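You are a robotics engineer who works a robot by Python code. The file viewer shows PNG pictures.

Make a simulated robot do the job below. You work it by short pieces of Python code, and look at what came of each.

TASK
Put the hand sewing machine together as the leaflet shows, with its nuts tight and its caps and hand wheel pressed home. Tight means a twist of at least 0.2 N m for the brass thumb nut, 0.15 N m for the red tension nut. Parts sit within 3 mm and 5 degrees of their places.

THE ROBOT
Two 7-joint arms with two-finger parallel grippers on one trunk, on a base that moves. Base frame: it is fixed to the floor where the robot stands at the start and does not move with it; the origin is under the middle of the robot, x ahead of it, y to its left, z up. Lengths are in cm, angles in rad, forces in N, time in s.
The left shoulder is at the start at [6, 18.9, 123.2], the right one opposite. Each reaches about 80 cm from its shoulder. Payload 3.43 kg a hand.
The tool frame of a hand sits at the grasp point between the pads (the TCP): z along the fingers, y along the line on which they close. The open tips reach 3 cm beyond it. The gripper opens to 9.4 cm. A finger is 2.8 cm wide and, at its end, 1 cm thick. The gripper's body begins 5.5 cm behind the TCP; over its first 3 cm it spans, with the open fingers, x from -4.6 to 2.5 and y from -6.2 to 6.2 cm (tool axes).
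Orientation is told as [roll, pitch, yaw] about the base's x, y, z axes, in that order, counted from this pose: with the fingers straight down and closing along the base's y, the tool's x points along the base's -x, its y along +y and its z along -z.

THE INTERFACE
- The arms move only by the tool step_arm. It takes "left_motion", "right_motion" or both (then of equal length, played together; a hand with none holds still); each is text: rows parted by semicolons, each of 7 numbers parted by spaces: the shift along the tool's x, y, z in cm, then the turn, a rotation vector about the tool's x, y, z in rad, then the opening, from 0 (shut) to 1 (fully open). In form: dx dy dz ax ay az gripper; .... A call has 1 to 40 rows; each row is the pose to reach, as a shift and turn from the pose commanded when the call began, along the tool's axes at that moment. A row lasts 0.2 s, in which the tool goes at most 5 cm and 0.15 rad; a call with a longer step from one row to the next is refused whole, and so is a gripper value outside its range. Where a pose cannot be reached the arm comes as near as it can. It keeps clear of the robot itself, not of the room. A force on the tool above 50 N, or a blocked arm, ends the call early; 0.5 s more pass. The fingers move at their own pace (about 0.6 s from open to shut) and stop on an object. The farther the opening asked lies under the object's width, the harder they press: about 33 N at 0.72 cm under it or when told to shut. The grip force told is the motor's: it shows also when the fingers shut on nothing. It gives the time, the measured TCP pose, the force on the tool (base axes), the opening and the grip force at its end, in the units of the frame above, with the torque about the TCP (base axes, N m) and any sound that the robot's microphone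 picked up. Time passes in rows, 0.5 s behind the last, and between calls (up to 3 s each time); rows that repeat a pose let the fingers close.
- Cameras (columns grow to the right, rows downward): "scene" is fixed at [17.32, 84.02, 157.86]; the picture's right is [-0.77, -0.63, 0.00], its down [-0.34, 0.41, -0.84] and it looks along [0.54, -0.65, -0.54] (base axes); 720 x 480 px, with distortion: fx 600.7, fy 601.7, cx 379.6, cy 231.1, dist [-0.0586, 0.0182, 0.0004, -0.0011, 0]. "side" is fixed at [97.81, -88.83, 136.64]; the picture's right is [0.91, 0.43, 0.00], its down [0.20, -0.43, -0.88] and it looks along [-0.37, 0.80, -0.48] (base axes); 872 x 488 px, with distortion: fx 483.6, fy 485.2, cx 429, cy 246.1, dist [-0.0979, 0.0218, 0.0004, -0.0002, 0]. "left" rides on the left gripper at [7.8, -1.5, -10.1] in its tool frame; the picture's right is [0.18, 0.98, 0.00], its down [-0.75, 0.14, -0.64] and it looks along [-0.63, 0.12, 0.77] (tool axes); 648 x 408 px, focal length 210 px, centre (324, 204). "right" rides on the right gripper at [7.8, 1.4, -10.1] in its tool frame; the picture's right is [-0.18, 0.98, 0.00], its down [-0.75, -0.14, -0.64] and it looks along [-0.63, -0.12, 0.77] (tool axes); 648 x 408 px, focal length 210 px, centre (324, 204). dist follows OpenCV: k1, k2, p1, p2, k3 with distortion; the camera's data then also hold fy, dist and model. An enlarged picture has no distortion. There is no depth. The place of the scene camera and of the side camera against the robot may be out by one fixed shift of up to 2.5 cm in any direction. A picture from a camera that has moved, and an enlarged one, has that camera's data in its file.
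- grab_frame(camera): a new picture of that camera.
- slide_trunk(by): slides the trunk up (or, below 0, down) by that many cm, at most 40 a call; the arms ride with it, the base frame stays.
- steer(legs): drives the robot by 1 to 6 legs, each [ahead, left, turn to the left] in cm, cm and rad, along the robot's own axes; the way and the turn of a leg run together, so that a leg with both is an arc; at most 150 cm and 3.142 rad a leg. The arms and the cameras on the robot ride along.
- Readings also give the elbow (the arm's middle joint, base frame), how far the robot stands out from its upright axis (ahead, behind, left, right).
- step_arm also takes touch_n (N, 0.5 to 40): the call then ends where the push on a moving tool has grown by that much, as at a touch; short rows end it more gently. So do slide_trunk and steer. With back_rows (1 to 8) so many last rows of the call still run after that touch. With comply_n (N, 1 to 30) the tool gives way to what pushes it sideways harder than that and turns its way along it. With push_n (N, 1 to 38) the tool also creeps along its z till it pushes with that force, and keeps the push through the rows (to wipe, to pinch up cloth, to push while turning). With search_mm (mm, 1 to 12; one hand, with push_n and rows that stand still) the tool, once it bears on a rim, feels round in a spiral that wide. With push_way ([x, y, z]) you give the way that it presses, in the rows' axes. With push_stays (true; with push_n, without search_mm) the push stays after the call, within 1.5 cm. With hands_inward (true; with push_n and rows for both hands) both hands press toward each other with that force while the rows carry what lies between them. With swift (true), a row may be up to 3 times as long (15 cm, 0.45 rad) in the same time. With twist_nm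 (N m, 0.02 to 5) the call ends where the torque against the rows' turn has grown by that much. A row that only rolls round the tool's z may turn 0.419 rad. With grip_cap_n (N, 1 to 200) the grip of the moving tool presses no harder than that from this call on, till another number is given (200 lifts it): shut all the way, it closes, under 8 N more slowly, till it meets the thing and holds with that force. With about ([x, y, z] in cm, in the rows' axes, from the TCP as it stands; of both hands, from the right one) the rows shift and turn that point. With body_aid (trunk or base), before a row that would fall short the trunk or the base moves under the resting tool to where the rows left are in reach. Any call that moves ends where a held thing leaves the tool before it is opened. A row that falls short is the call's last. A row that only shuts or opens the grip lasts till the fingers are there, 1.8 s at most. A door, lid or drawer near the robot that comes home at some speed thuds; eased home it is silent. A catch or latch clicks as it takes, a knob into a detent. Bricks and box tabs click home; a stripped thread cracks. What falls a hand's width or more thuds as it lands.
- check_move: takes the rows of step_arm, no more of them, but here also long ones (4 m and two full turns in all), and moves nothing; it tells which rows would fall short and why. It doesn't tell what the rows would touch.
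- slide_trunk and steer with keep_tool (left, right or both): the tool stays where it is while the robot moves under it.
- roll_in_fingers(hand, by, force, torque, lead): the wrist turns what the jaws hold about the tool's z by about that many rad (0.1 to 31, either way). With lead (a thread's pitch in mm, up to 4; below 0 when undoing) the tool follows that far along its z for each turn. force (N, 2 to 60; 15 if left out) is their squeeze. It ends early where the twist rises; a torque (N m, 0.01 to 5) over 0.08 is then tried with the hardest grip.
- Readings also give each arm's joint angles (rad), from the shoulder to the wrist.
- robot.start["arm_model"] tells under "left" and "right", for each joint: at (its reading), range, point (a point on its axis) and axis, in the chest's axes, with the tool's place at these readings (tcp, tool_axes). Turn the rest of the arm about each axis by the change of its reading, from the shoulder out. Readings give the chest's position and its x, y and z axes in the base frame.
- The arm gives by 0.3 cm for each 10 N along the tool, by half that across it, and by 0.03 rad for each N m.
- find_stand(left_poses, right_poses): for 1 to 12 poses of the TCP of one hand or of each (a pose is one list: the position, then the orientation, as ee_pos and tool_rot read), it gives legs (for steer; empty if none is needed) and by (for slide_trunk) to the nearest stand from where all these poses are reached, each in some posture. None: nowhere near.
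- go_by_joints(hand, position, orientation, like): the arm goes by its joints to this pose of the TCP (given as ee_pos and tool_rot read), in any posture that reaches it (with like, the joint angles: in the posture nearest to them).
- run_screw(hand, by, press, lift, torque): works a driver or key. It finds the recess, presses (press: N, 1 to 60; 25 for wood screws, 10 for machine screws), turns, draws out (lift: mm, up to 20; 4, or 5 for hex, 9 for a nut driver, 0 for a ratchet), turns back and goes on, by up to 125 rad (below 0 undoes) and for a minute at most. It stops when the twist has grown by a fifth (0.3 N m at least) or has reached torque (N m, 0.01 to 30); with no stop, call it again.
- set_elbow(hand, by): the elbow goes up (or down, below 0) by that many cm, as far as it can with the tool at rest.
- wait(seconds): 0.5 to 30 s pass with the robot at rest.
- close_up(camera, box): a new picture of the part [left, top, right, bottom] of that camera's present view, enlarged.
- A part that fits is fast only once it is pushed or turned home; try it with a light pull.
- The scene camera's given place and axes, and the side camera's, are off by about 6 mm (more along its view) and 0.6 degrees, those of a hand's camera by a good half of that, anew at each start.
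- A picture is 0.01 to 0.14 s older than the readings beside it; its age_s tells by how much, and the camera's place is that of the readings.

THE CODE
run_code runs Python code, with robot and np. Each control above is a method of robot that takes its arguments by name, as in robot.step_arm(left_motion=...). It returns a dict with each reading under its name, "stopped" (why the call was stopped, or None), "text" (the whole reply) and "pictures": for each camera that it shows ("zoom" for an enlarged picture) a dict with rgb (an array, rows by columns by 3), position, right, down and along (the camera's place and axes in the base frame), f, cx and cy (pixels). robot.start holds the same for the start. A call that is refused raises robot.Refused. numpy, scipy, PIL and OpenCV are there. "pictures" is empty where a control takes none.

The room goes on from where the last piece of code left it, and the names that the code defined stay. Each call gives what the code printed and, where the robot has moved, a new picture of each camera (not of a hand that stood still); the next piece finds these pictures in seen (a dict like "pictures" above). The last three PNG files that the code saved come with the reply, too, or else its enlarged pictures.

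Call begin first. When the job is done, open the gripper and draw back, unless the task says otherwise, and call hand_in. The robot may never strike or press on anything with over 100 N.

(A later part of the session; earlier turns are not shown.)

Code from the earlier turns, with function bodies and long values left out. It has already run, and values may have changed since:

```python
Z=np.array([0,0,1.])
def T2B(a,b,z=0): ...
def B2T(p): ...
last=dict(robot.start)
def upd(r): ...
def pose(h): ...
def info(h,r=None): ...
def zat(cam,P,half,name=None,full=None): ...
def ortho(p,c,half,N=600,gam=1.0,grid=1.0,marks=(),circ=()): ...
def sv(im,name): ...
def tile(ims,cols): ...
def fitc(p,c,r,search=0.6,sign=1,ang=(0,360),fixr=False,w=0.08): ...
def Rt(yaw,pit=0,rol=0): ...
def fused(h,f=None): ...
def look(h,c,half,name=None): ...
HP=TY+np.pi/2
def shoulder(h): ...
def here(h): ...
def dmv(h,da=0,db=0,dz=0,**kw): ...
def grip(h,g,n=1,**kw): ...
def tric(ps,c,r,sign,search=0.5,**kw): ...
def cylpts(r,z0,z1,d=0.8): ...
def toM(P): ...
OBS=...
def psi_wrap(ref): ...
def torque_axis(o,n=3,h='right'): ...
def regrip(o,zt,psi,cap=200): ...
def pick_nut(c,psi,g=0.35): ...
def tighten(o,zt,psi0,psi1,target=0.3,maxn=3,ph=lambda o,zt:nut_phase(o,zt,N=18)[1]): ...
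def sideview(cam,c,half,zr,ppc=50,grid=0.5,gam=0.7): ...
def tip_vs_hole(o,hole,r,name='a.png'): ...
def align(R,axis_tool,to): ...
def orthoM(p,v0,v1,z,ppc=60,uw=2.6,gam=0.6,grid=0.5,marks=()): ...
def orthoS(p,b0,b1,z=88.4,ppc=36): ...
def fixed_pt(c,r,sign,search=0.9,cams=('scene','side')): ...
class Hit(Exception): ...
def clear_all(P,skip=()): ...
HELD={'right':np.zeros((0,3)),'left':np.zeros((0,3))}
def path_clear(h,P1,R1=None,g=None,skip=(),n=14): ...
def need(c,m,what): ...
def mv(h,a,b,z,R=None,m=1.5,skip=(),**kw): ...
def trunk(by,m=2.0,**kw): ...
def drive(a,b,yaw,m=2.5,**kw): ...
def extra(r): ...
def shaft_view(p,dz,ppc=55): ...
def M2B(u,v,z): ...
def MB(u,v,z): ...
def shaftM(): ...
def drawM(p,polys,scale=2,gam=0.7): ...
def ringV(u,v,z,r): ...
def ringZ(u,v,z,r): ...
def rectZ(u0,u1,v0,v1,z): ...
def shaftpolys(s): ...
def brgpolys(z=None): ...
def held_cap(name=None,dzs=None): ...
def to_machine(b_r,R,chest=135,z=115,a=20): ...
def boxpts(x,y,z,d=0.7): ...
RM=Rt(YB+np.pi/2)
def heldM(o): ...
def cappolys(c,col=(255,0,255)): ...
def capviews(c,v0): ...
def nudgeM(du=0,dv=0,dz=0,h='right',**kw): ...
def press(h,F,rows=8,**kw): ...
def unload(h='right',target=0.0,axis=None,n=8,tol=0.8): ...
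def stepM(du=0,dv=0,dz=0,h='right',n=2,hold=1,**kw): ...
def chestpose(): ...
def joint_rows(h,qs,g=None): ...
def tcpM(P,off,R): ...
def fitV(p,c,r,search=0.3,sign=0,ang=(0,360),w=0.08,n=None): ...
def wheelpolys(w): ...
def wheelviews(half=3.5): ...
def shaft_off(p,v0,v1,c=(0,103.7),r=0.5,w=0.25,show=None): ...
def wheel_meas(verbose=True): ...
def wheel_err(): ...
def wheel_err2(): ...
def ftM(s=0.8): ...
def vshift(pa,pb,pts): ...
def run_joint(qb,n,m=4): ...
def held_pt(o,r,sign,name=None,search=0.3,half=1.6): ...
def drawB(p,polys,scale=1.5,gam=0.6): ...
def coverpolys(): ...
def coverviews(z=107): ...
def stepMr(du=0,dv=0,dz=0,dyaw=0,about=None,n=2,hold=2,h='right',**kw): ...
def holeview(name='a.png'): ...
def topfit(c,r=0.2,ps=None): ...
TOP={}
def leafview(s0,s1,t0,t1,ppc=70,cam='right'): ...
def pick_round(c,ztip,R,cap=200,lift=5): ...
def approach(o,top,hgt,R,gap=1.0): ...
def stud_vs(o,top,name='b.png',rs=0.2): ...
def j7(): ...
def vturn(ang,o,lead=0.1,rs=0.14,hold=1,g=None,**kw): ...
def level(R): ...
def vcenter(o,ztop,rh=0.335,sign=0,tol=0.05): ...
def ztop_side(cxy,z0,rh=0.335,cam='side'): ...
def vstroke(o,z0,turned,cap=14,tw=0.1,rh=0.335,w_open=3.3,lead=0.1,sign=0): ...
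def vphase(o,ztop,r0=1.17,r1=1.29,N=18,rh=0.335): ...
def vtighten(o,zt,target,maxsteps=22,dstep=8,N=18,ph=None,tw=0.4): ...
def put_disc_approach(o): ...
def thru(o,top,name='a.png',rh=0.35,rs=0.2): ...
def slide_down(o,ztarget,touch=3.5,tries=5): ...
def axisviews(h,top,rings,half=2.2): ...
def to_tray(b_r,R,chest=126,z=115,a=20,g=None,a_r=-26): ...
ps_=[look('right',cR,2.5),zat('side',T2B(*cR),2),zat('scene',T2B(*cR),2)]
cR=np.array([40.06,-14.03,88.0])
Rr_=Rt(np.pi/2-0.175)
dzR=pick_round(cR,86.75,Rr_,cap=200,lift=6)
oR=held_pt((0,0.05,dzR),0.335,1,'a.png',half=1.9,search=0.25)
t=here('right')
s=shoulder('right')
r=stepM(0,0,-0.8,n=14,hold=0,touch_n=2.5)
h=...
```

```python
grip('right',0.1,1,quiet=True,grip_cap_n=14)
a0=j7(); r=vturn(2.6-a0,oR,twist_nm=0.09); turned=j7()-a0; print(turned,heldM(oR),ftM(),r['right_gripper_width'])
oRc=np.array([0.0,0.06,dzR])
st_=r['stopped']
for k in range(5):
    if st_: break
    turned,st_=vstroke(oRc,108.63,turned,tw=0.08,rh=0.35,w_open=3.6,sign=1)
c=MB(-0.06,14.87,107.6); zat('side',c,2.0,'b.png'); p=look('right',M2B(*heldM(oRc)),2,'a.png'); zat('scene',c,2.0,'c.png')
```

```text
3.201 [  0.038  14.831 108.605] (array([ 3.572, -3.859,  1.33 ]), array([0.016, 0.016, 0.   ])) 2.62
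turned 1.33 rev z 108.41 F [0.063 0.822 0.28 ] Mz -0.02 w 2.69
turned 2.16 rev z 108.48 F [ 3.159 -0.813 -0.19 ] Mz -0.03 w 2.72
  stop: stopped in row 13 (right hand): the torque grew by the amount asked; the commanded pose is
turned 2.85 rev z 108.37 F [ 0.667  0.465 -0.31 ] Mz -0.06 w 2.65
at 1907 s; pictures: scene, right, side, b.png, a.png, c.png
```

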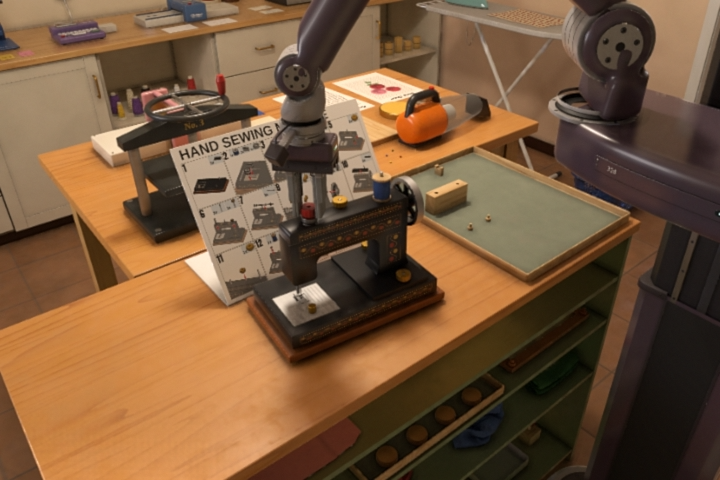

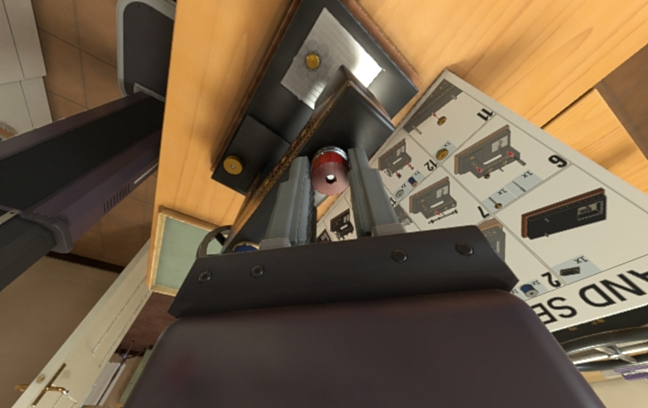

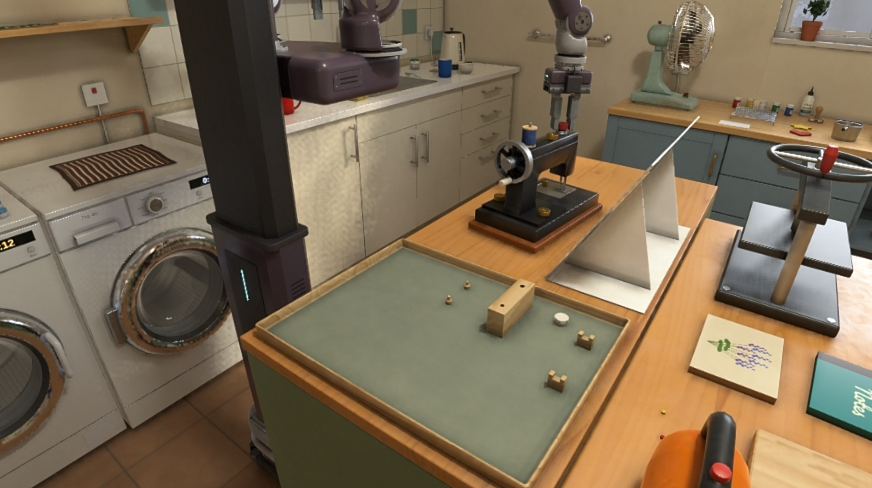

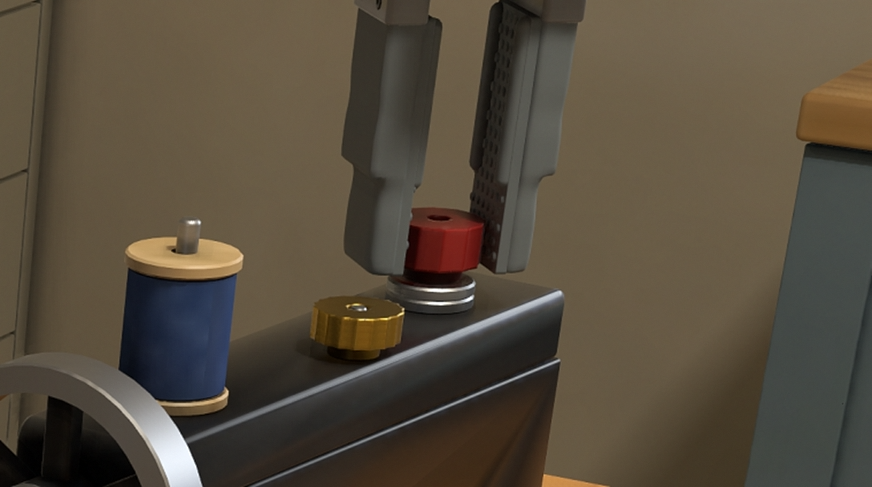

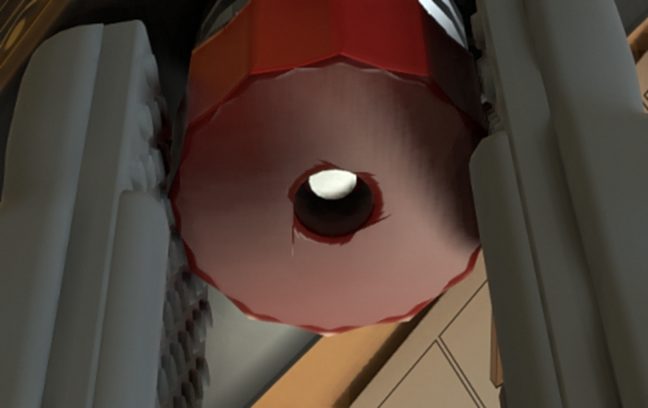

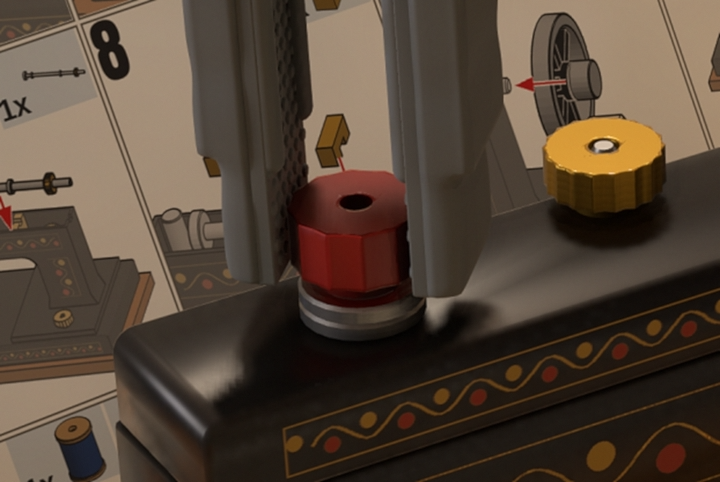

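```python
grip('right',3.6/9.4,1,quiet=True); vturn(-1.5-j7(),oRc,lead=0)
print(vcenter(oRc,108.35,0.35,1)); grip('right',0,2,quiet=True,grip_cap_n=200); print(ftM(),last['right_gripper_width'])
phR=lambda:vphase(oRc,108.35,1.27,1.40,N=12,rh=0.35)
print(vtighten(oRc,108.35,0.23,dstep=7,N=12,ph=phR,tw=0.3))
```

```text
[-0.018 -0.023 -0.035]
(array([-0.658, -0.019,  1.46 ]), array([-0.063, -0.032,  0.02 ])) 2.59
j7 -1.40 hand 6.8 nut 5.8 (amp 3) Mz 0.09 F [-1.9, 2.0, 1.0] w 2.59
j7 -1.28 hand 7.0 nut 4.9 (amp 0) Mz 0.06 F [-1.2, 2.6, 1.6] w 2.59
j7 -1.15 hand 7.2 nut 5.2 (amp 2) Mz 0.10 F [-1.5, 2.5, 1.1] w 2.59
j7 -1.03 hand 6.8 nut -3.8 (amp 2) Mz 0.10 F [-1.4, 2.5, 0.4] w 2.59
j7 -0.91 hand 7.1 nut 8.3 (amp 3) Mz 0.10 F [-2.2, 2.3, 0.4] w 2.59
j7 -0.79 hand 7.0 nut 6.9 (amp 3) Mz 0.11 F [-0.3, 3.9, 1.0] w 2.59
j7 -0.66 hand 7.1 nut 7.8 (amp 3) Mz 0.13 F [0.9, 1.0, 1.7] w 2.59
j7 -0.53 hand 7.4 nut 8.5 (amp 1) Mz 0.16 F [0.3, 2.1, 1.2] w 2.59
j7 -0.42 hand 6.4 nut 18.3 (amp 0) Mz 0.11 F [-1.2, 2.8, 1.3] w 2.59
j7 -0.29 hand 7.4 nut 6.7 (amp 1) Mz 0.14 F [-0.3, 3.3, -1.0] w 2.59
j7 -0.17 hand 6.8 nut 10.3 (amp 4) Mz 0.12 F [-1.3, 2.6, 1.9] w 2.59
j7 -0.05 hand 7.1 nut 8.2 (amp 2) Mz 0.22 F [-1.4, 3.6, 2.1] w 2.59
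j7 0.07 hand 7.0 nut 8.7 (amp 3) Mz 0.17 F [1.7, 0.4, 1.4] w 2.59
j7 0.19 hand 6.6 nut -0.2 (amp 1) Mz 0.25 F [2.3, 2.8, 0.6] w 2.59
done
at 1928 s; pictures: scene, right, side, 3496_zoom.png, 3500_zoom.png, 3504_zoom.png
```

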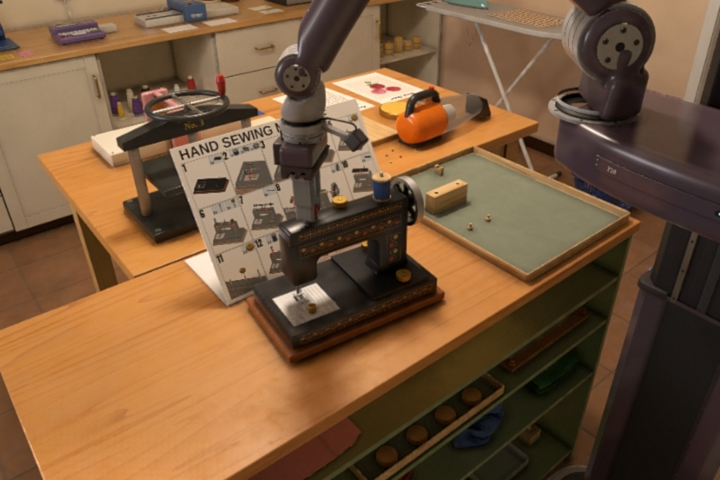

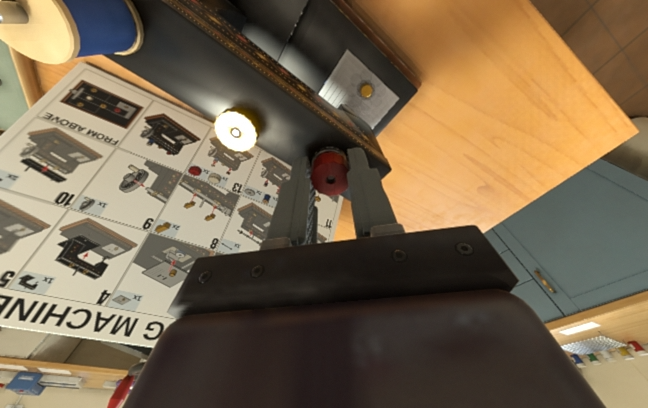

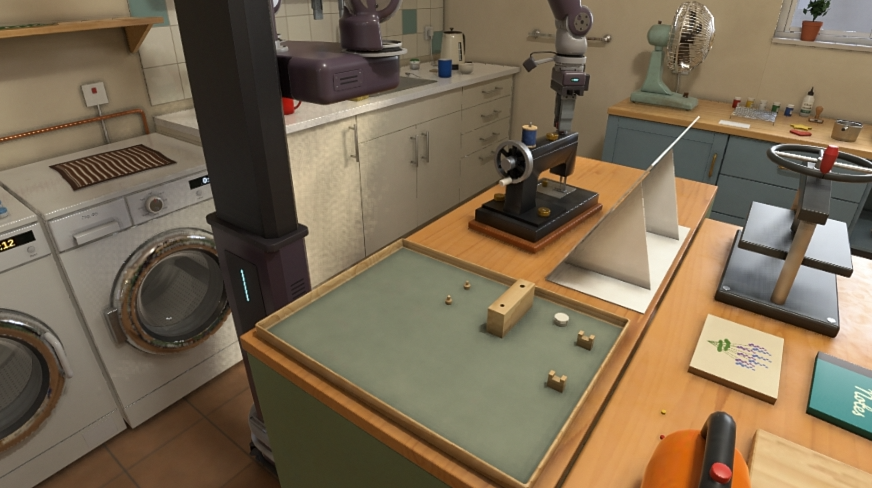

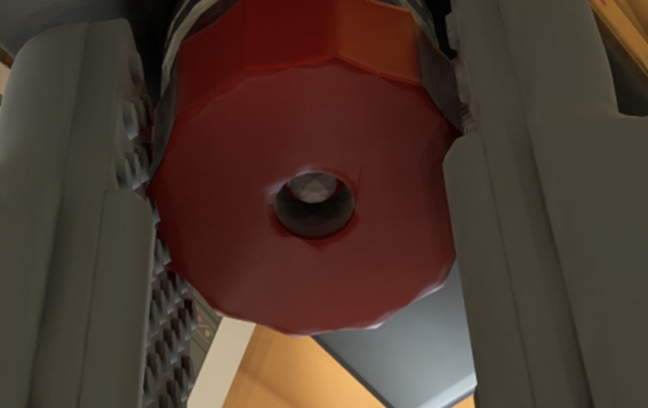

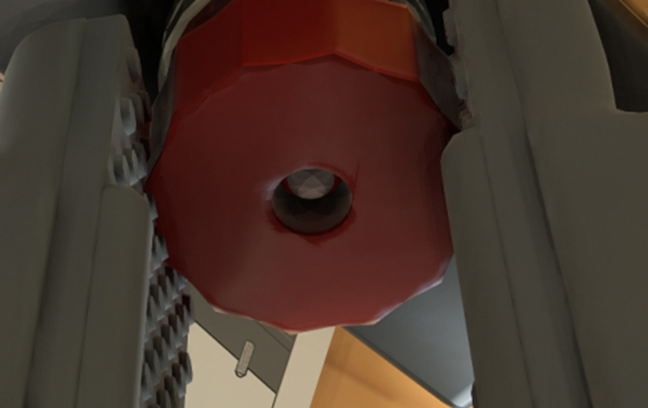

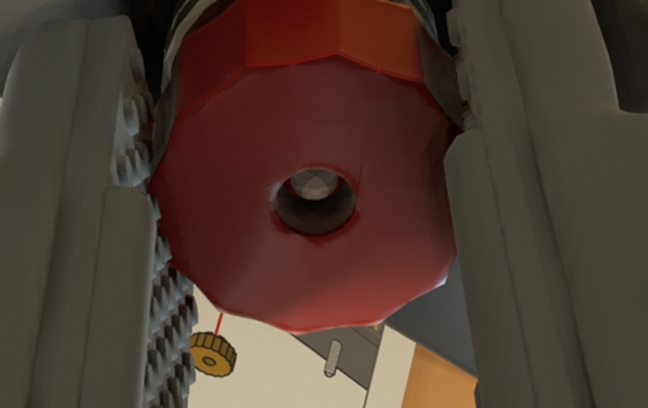

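```python
ims=[]
for k in range(3):
    r=vturn(np.radians(6),oRc,rs=0.07,hold=0,twist_nm=0.3)
    print('j7 %.2f Mz %.2f'%(j7(),r['right_moment'][2]),r['right_ft_force'],r['right_gripper_width'],r['stopped'])
    ims.append(look('right',M2B(*heldM(oRc)),1.8)['rgb'])
    if r['stopped']: break
print([upd(robot.wait(seconds=0.5))['right_moment'][2] for i in range(4)])
sv(tile(ims,3),'a.png')
```

```text
j7 0.30 Mz 0.19 [2.5, 2.2, 1.9] 2.59 None
j7 0.40 Mz 0.24 [3.1, 1.8, 1.1] 2.59 None
j7 0.51 Mz 0.27 [0.6, 3.3, 2.2] 2.59 None
[0.11, 0.08, 0.07, 0.07]
at 1932 s; pictures: scene, right, side, a.png
```

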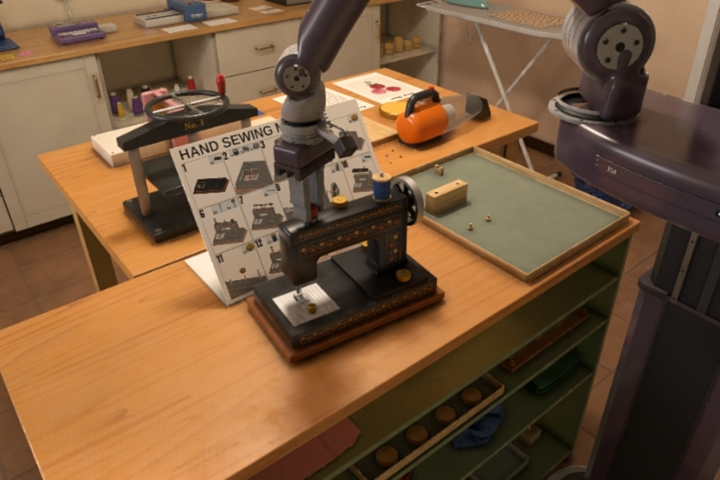

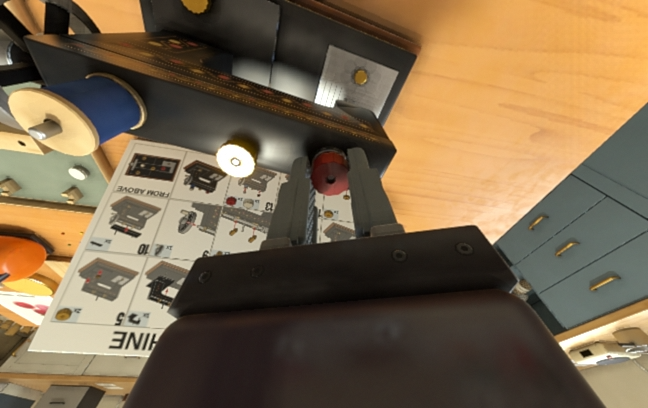

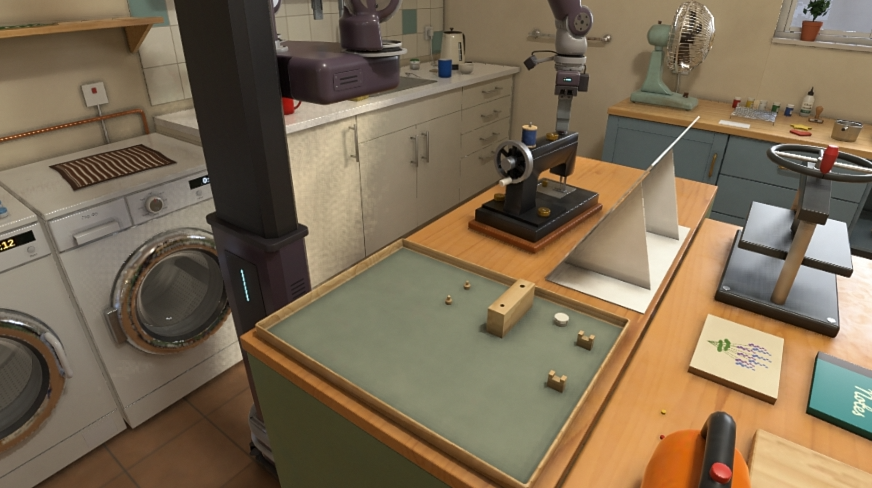

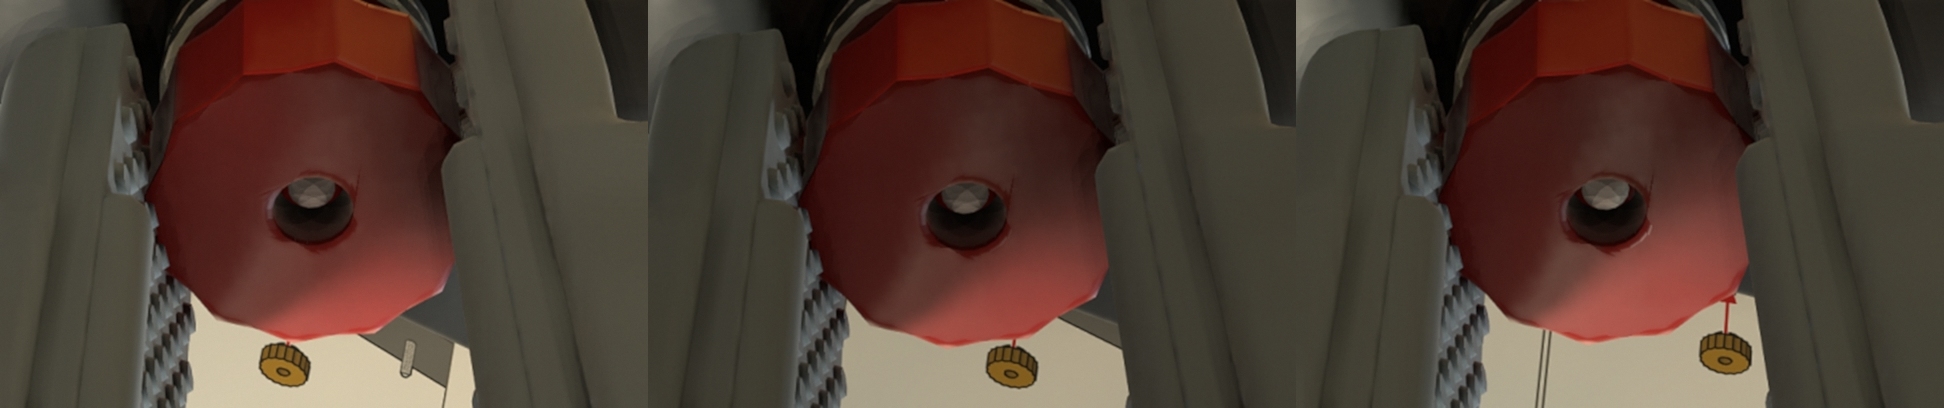

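```python
grip('right',3.7/9.4,2,quiet=True); HELD['right']=np.zeros((0,3))
dmv('right',dz=8,step_=1.5,touch_n=4)
OBS['red']=((-1.5,13.45,106.5),(1.4,16.3,108.45))
zat('scene',MB(0,8,106),10,'c.png')
to_tray(-28,Rt(0.9),chest=131,z=119,g=3.6/9.4,a_r=-24.5)
cW=np.array([41.23,-3.16,87.5])
t=here('right'); mv('right',t[0]+4,-6,t[2],Rt(0.9),hold=0)
mv('right',38,-6,108,Rt(np.pi/2),hold=0)
trunk(-7)
mv('right',cW[0],cW[1],95,Rt(np.pi/2),hold=2,m=0.8); print(last['right_joint angles'])
ps_=[look('right',cW,2.5),zat('side',T2B(*cW),2),zat('scene',T2B(*cW),2)]
cW=tric(ps_,cW,1.1,0,search=0.3)
sv(ortho(ps_[0],cW,2.0,500,0.8,0.5),'a.png'); sv(sideview('side',cW,2.5,(85.5,89.5),100),'b.png')
```

```text
robot at [-24.465 -27.54 ] 1.372 None
chest 131.1 None
chest 124.04 None
[1.194, 0.979, 0.38, 1.031, -0.009, 0.75, -1.187]
[41.352 -3.127 87.457] res [0.144 0.044 0.188] r [np.float64(1.206), np.float64(1.121), np.float64(1.089)] score [np.float64(0.43), np.float64(0.34), np.float64(0.25)]
at 1948 s; pictures: scene, right, left, side, c.png, a.png, b.png
```

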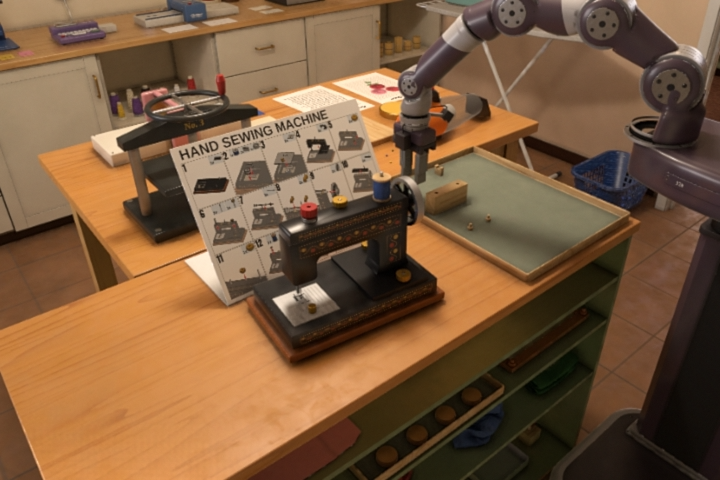

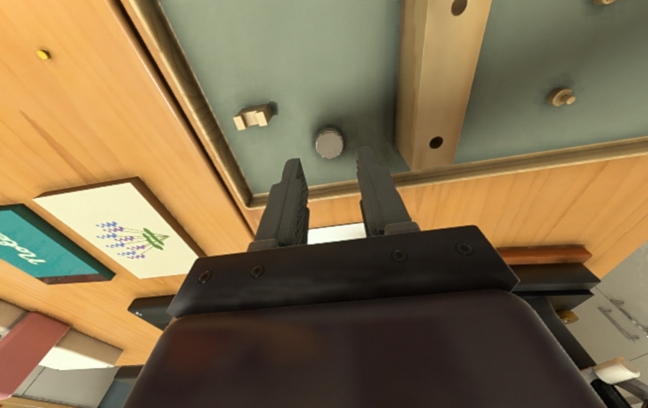

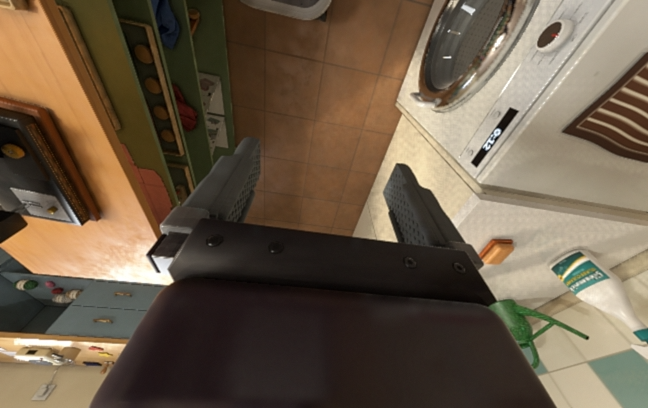

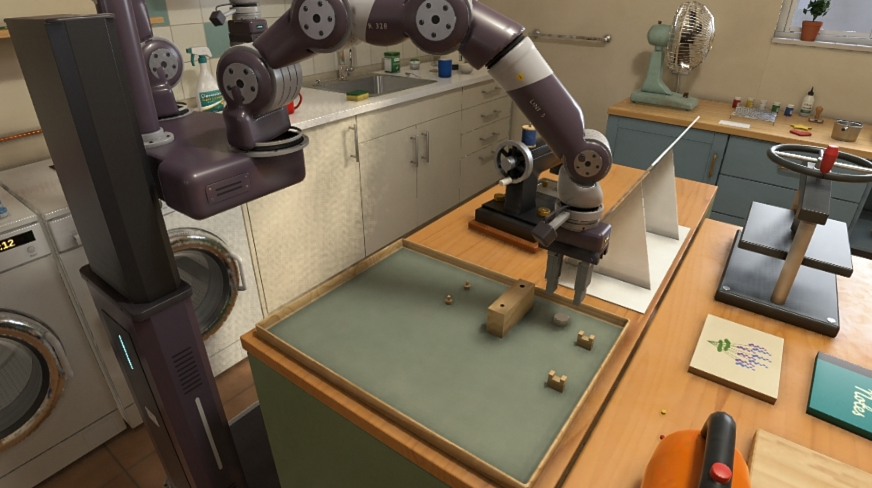

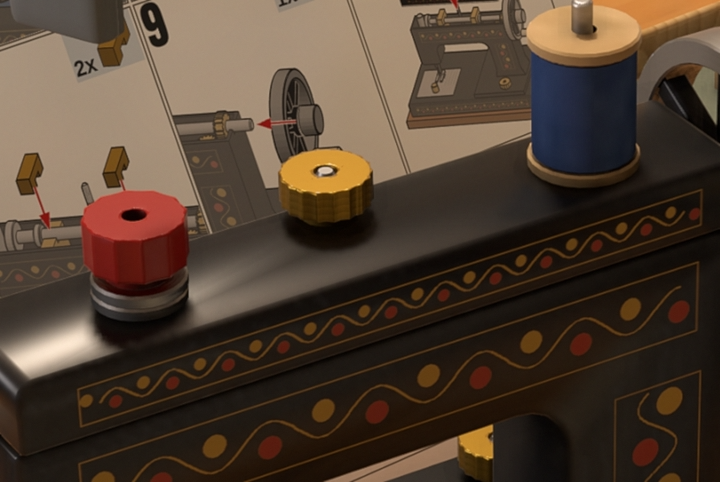

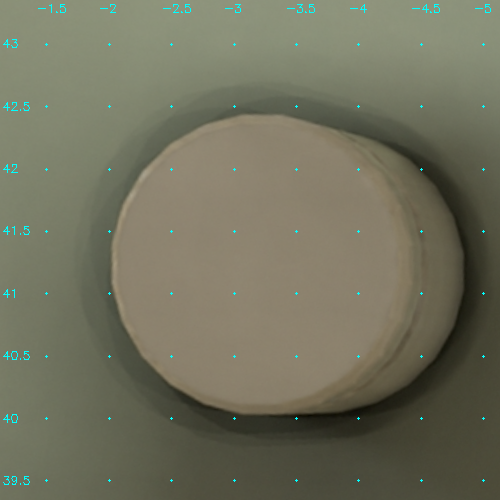

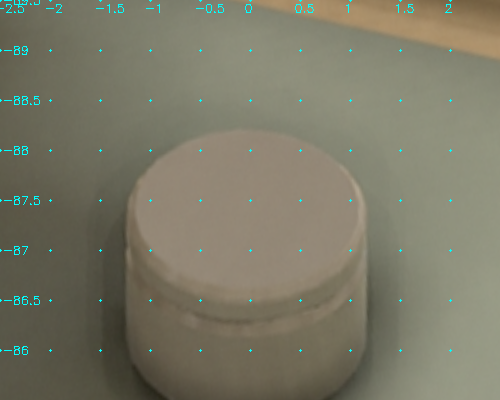

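```python
f=fitc(ps_[0],(41.23,-3.22,87.45),1.19,0.12,0,ang=(-10,190)); print(f)
grip('right',3.2/9.4,2,quiet=True)
cW=np.array([41.24,-3.2,87.5])
dzW=pick_round(cW,86.58,Rt(np.pi/2),cap=200,lift=6)
pf,R,_=fused('right'); c=B2T(pf+R@np.array([0,0.05,dzW])); p=look('right',c,1.9); pf,R=p['pose']; c=B2T(pf+R@np.array([0,0.05,dzW]))
f=fitc(p,c,1.12,0.2,0); print(f,R.T@(T2B(f[0],f[1],c[2])-pf))
sv(ortho(p,c,1.8,600,0.7,0.5,circ=[f[:3]],marks=[c]),'a.png')
zat('side',pose('right')[0]-2.5*Z,2,'b.png'); zat('scene',pose('right')[0]-2.5*Z,2,'c.png')
```

```text
[41.237 -3.218  1.204  0.003  0.885]
servo [41.385 -3.18  91.084] err [ 0.095  0.02  -0.016]
at [41.276 -3.197 89.759] F [-1.5, 0.0, 1.0] free
servo [41.307 -3.175 89.549] err [ 0.017  0.025 -0.031]
right pos [90.7, -21.49, 89.57] rpy [-0.003, 0.002, 1.372] F [0.1, 0.0, 1.6] M [-0.04, -0.01, -0.02] w 2.34 gf 9.4 stop: None
right pos [90.7, -21.52, 89.57] rpy [-0.001, 0.003, 1.373] F [0.3, 1.1, 0.7] M [0.01, 0.02, 0.02] w 2.27 gf 31.3 stop: None
right pos [90.73, -21.51, 95.57] rpy [-0.002, 0.001, 1.371] F [-0.3, 0.3, -0.1] M [0.02, -0.01, 0.0] w 2.27 gf 31.0 stop: None
[41.283 -3.214  1.126  0.004  0.576] [-0.015  0.083  2.083]
at 1960 s; pictures: scene, right, side, a.png, b.png, c.png
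```

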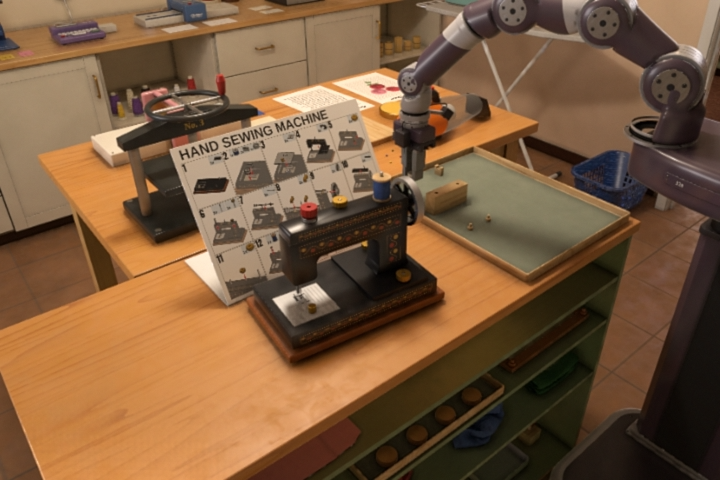

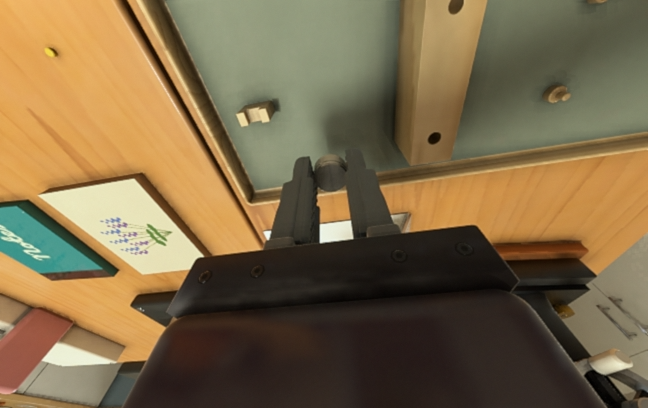

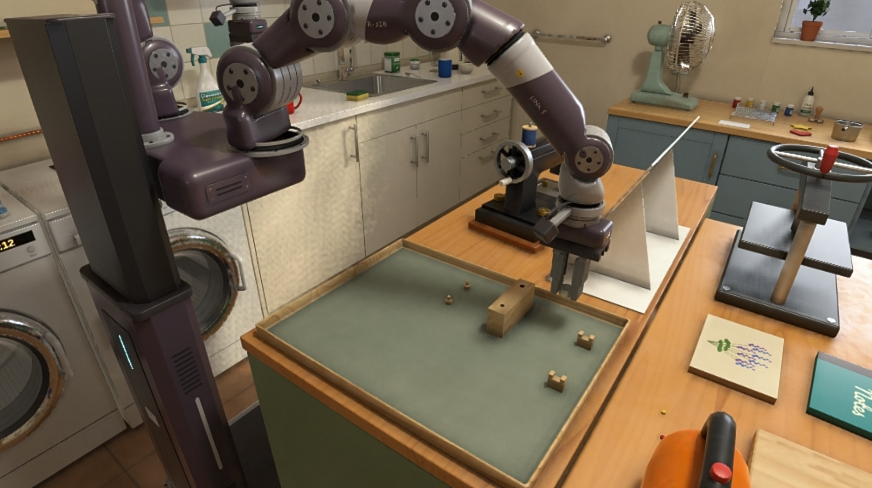

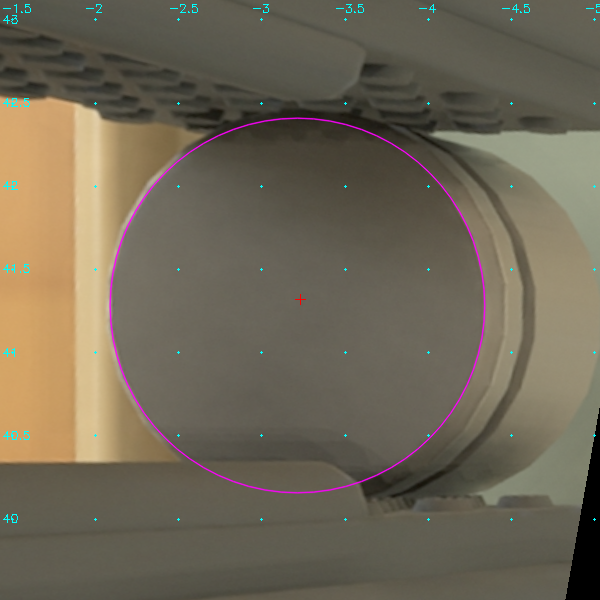

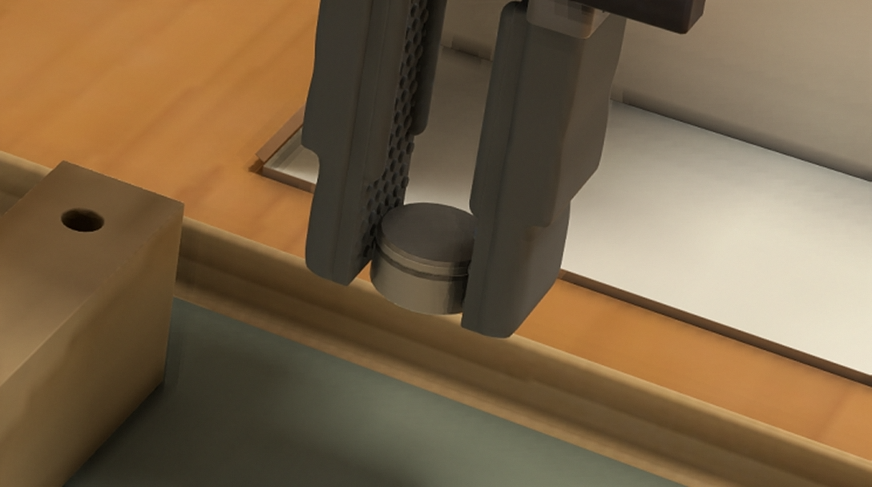

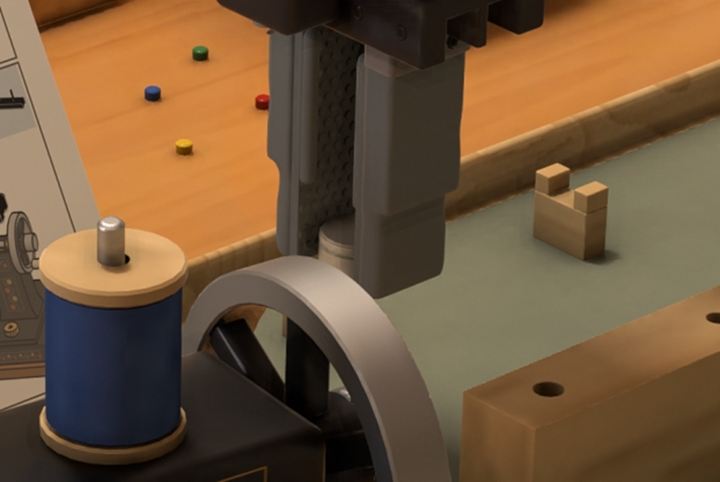

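```python
r=upd(robot.wait(seconds=0.5)); info('right'); print(here('right'))
assert 2.1<last['right_gripper_width']<2.45
oWc=np.array([-0.015,0.075,dzW]); oWb=oWc+np.array([0,0,1.15])
HELD['right']=cylpts(1.2,dzW,dzW+1.16,0.55)
t=here('right'); mv('right',t[0]-1,t[1]-3,104,hold=0,m=1.0)
mv('right',27,-4,107,RM,hold=0)
to_machine(-14,RM,chest=138,z=121)
approach(oWb,TOP['pin'],0.0,RM,gap=2.9)
def pinview(o,top,name='a.png'):
    p=look('right',M2B(top[0],top[1],top[2]+1.6),2.4); pf,R=p['pose']; h=toM(pf+R@o)
    sv(drawM(p,[(ringZ(h[0],h[1],h[2]+1.15,1.126),(255,0,255)),(ringZ(h[0],h[1],top[2],0.22),(0,255,0)),(ringZ(h[0],h[1],110.0,1.55),(0,255,255))],2),name); print(h)
pinview(oWb,TOP['pin']); print(last['right_joint angles'])
```

```text
right pos [90.73, -21.5, 95.57] rpy [-0.002, 0.001, 1.371] F [-0.6, -0.2, -0.7] M [-0.01, 0.0, -0.03] w 2.27 gf 31.5 stop: None
[41.34  -3.139 95.57 ]
chest 138.04 None
robot at [-26.091 -13.912] 1.374 None
servo [ 19.134  25.272 117.169] err [-0.034  0.112  0.019]
[ -0.101   0.967 113.936]
[0.674, 0.508, 0.518, 1.464, -0.002, 0.649, -0.545]
at 1974 s; pictures: scene, right, left, side, a.png
```

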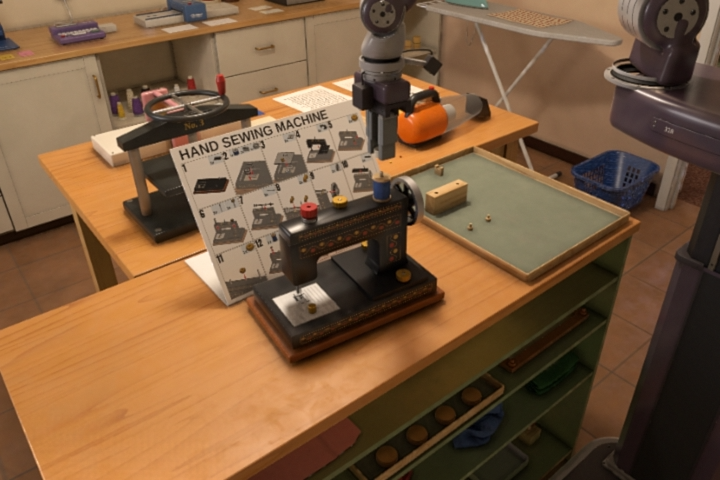

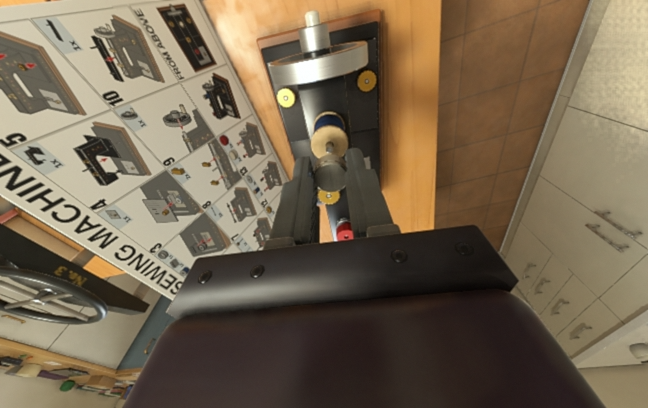

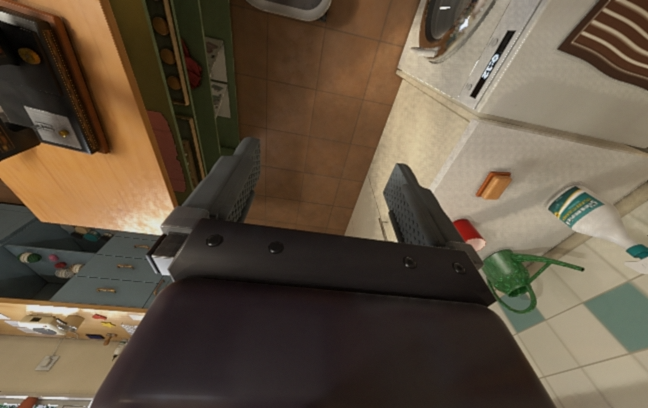

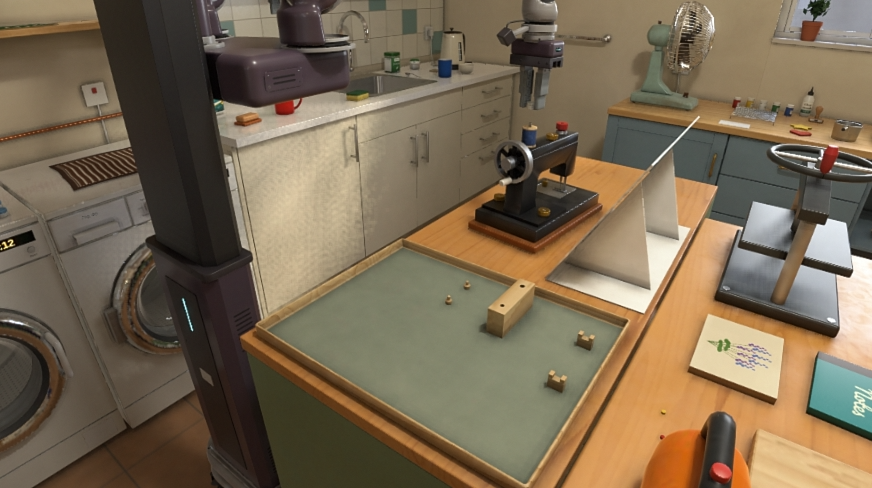

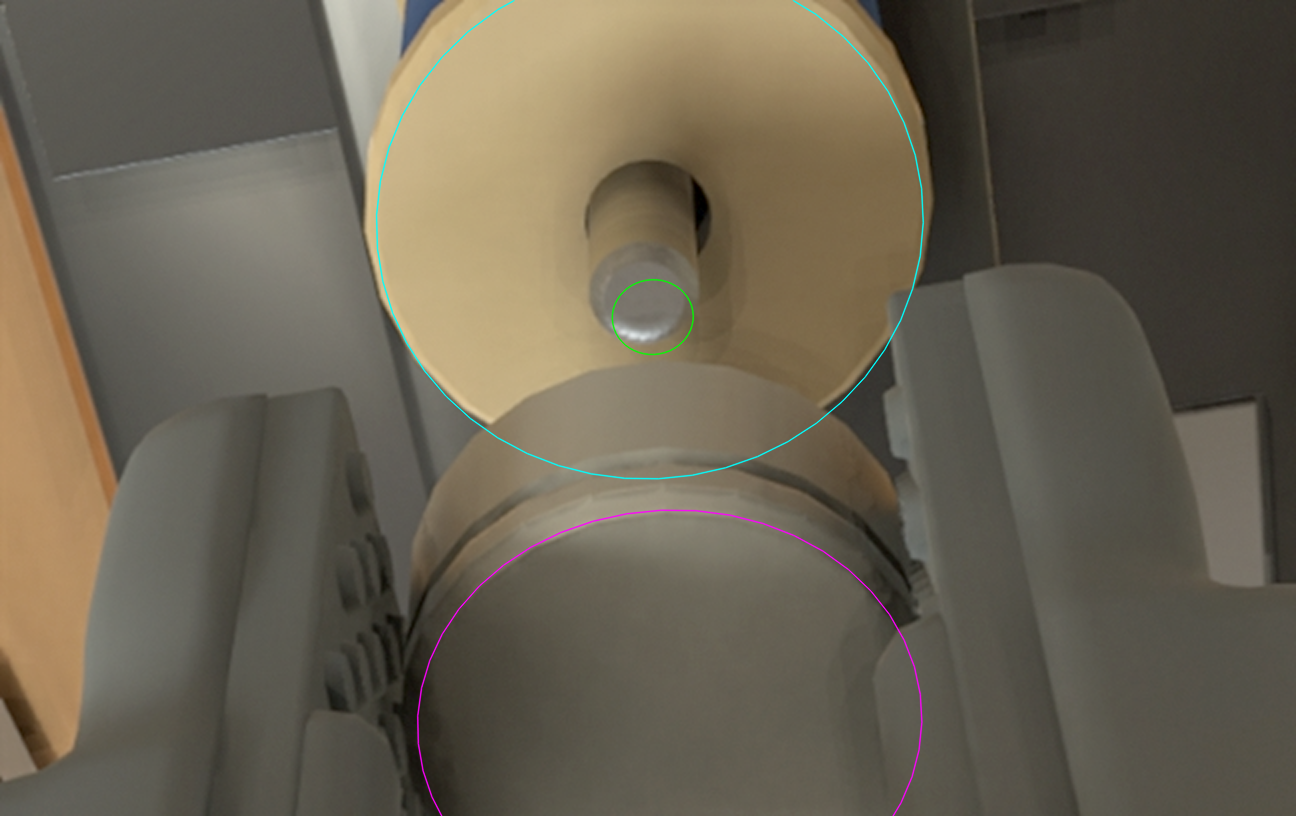

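```python
stepM(0.04,-0.09,-2.6,n=14,hold=2,touch_n=3)
h=heldM(oWb); print(h)
polys=[(ringZ(h[0],h[1],h[2]+dz,r),(255,0,255)) for dz,r in ((0,1.2),(1.15,1.126))]+[(ringZ(h[0],h[1],110.0,0.3),(0,255,0))]
for cam,n,k in (('scene','b.png',1.8),('side','c.png',1.6)):
    sv(drawM(zat(cam,MB(h[0],h[1],h[2]),2.0),polys,k),n)
pinview(oWb,TOP['pin'])
```

```text
[ -0.071   0.751 111.275]
[ -0.071   0.751 111.275]
at 1978 s; pictures: scene, right, side, b.png, c.png, a.png
```

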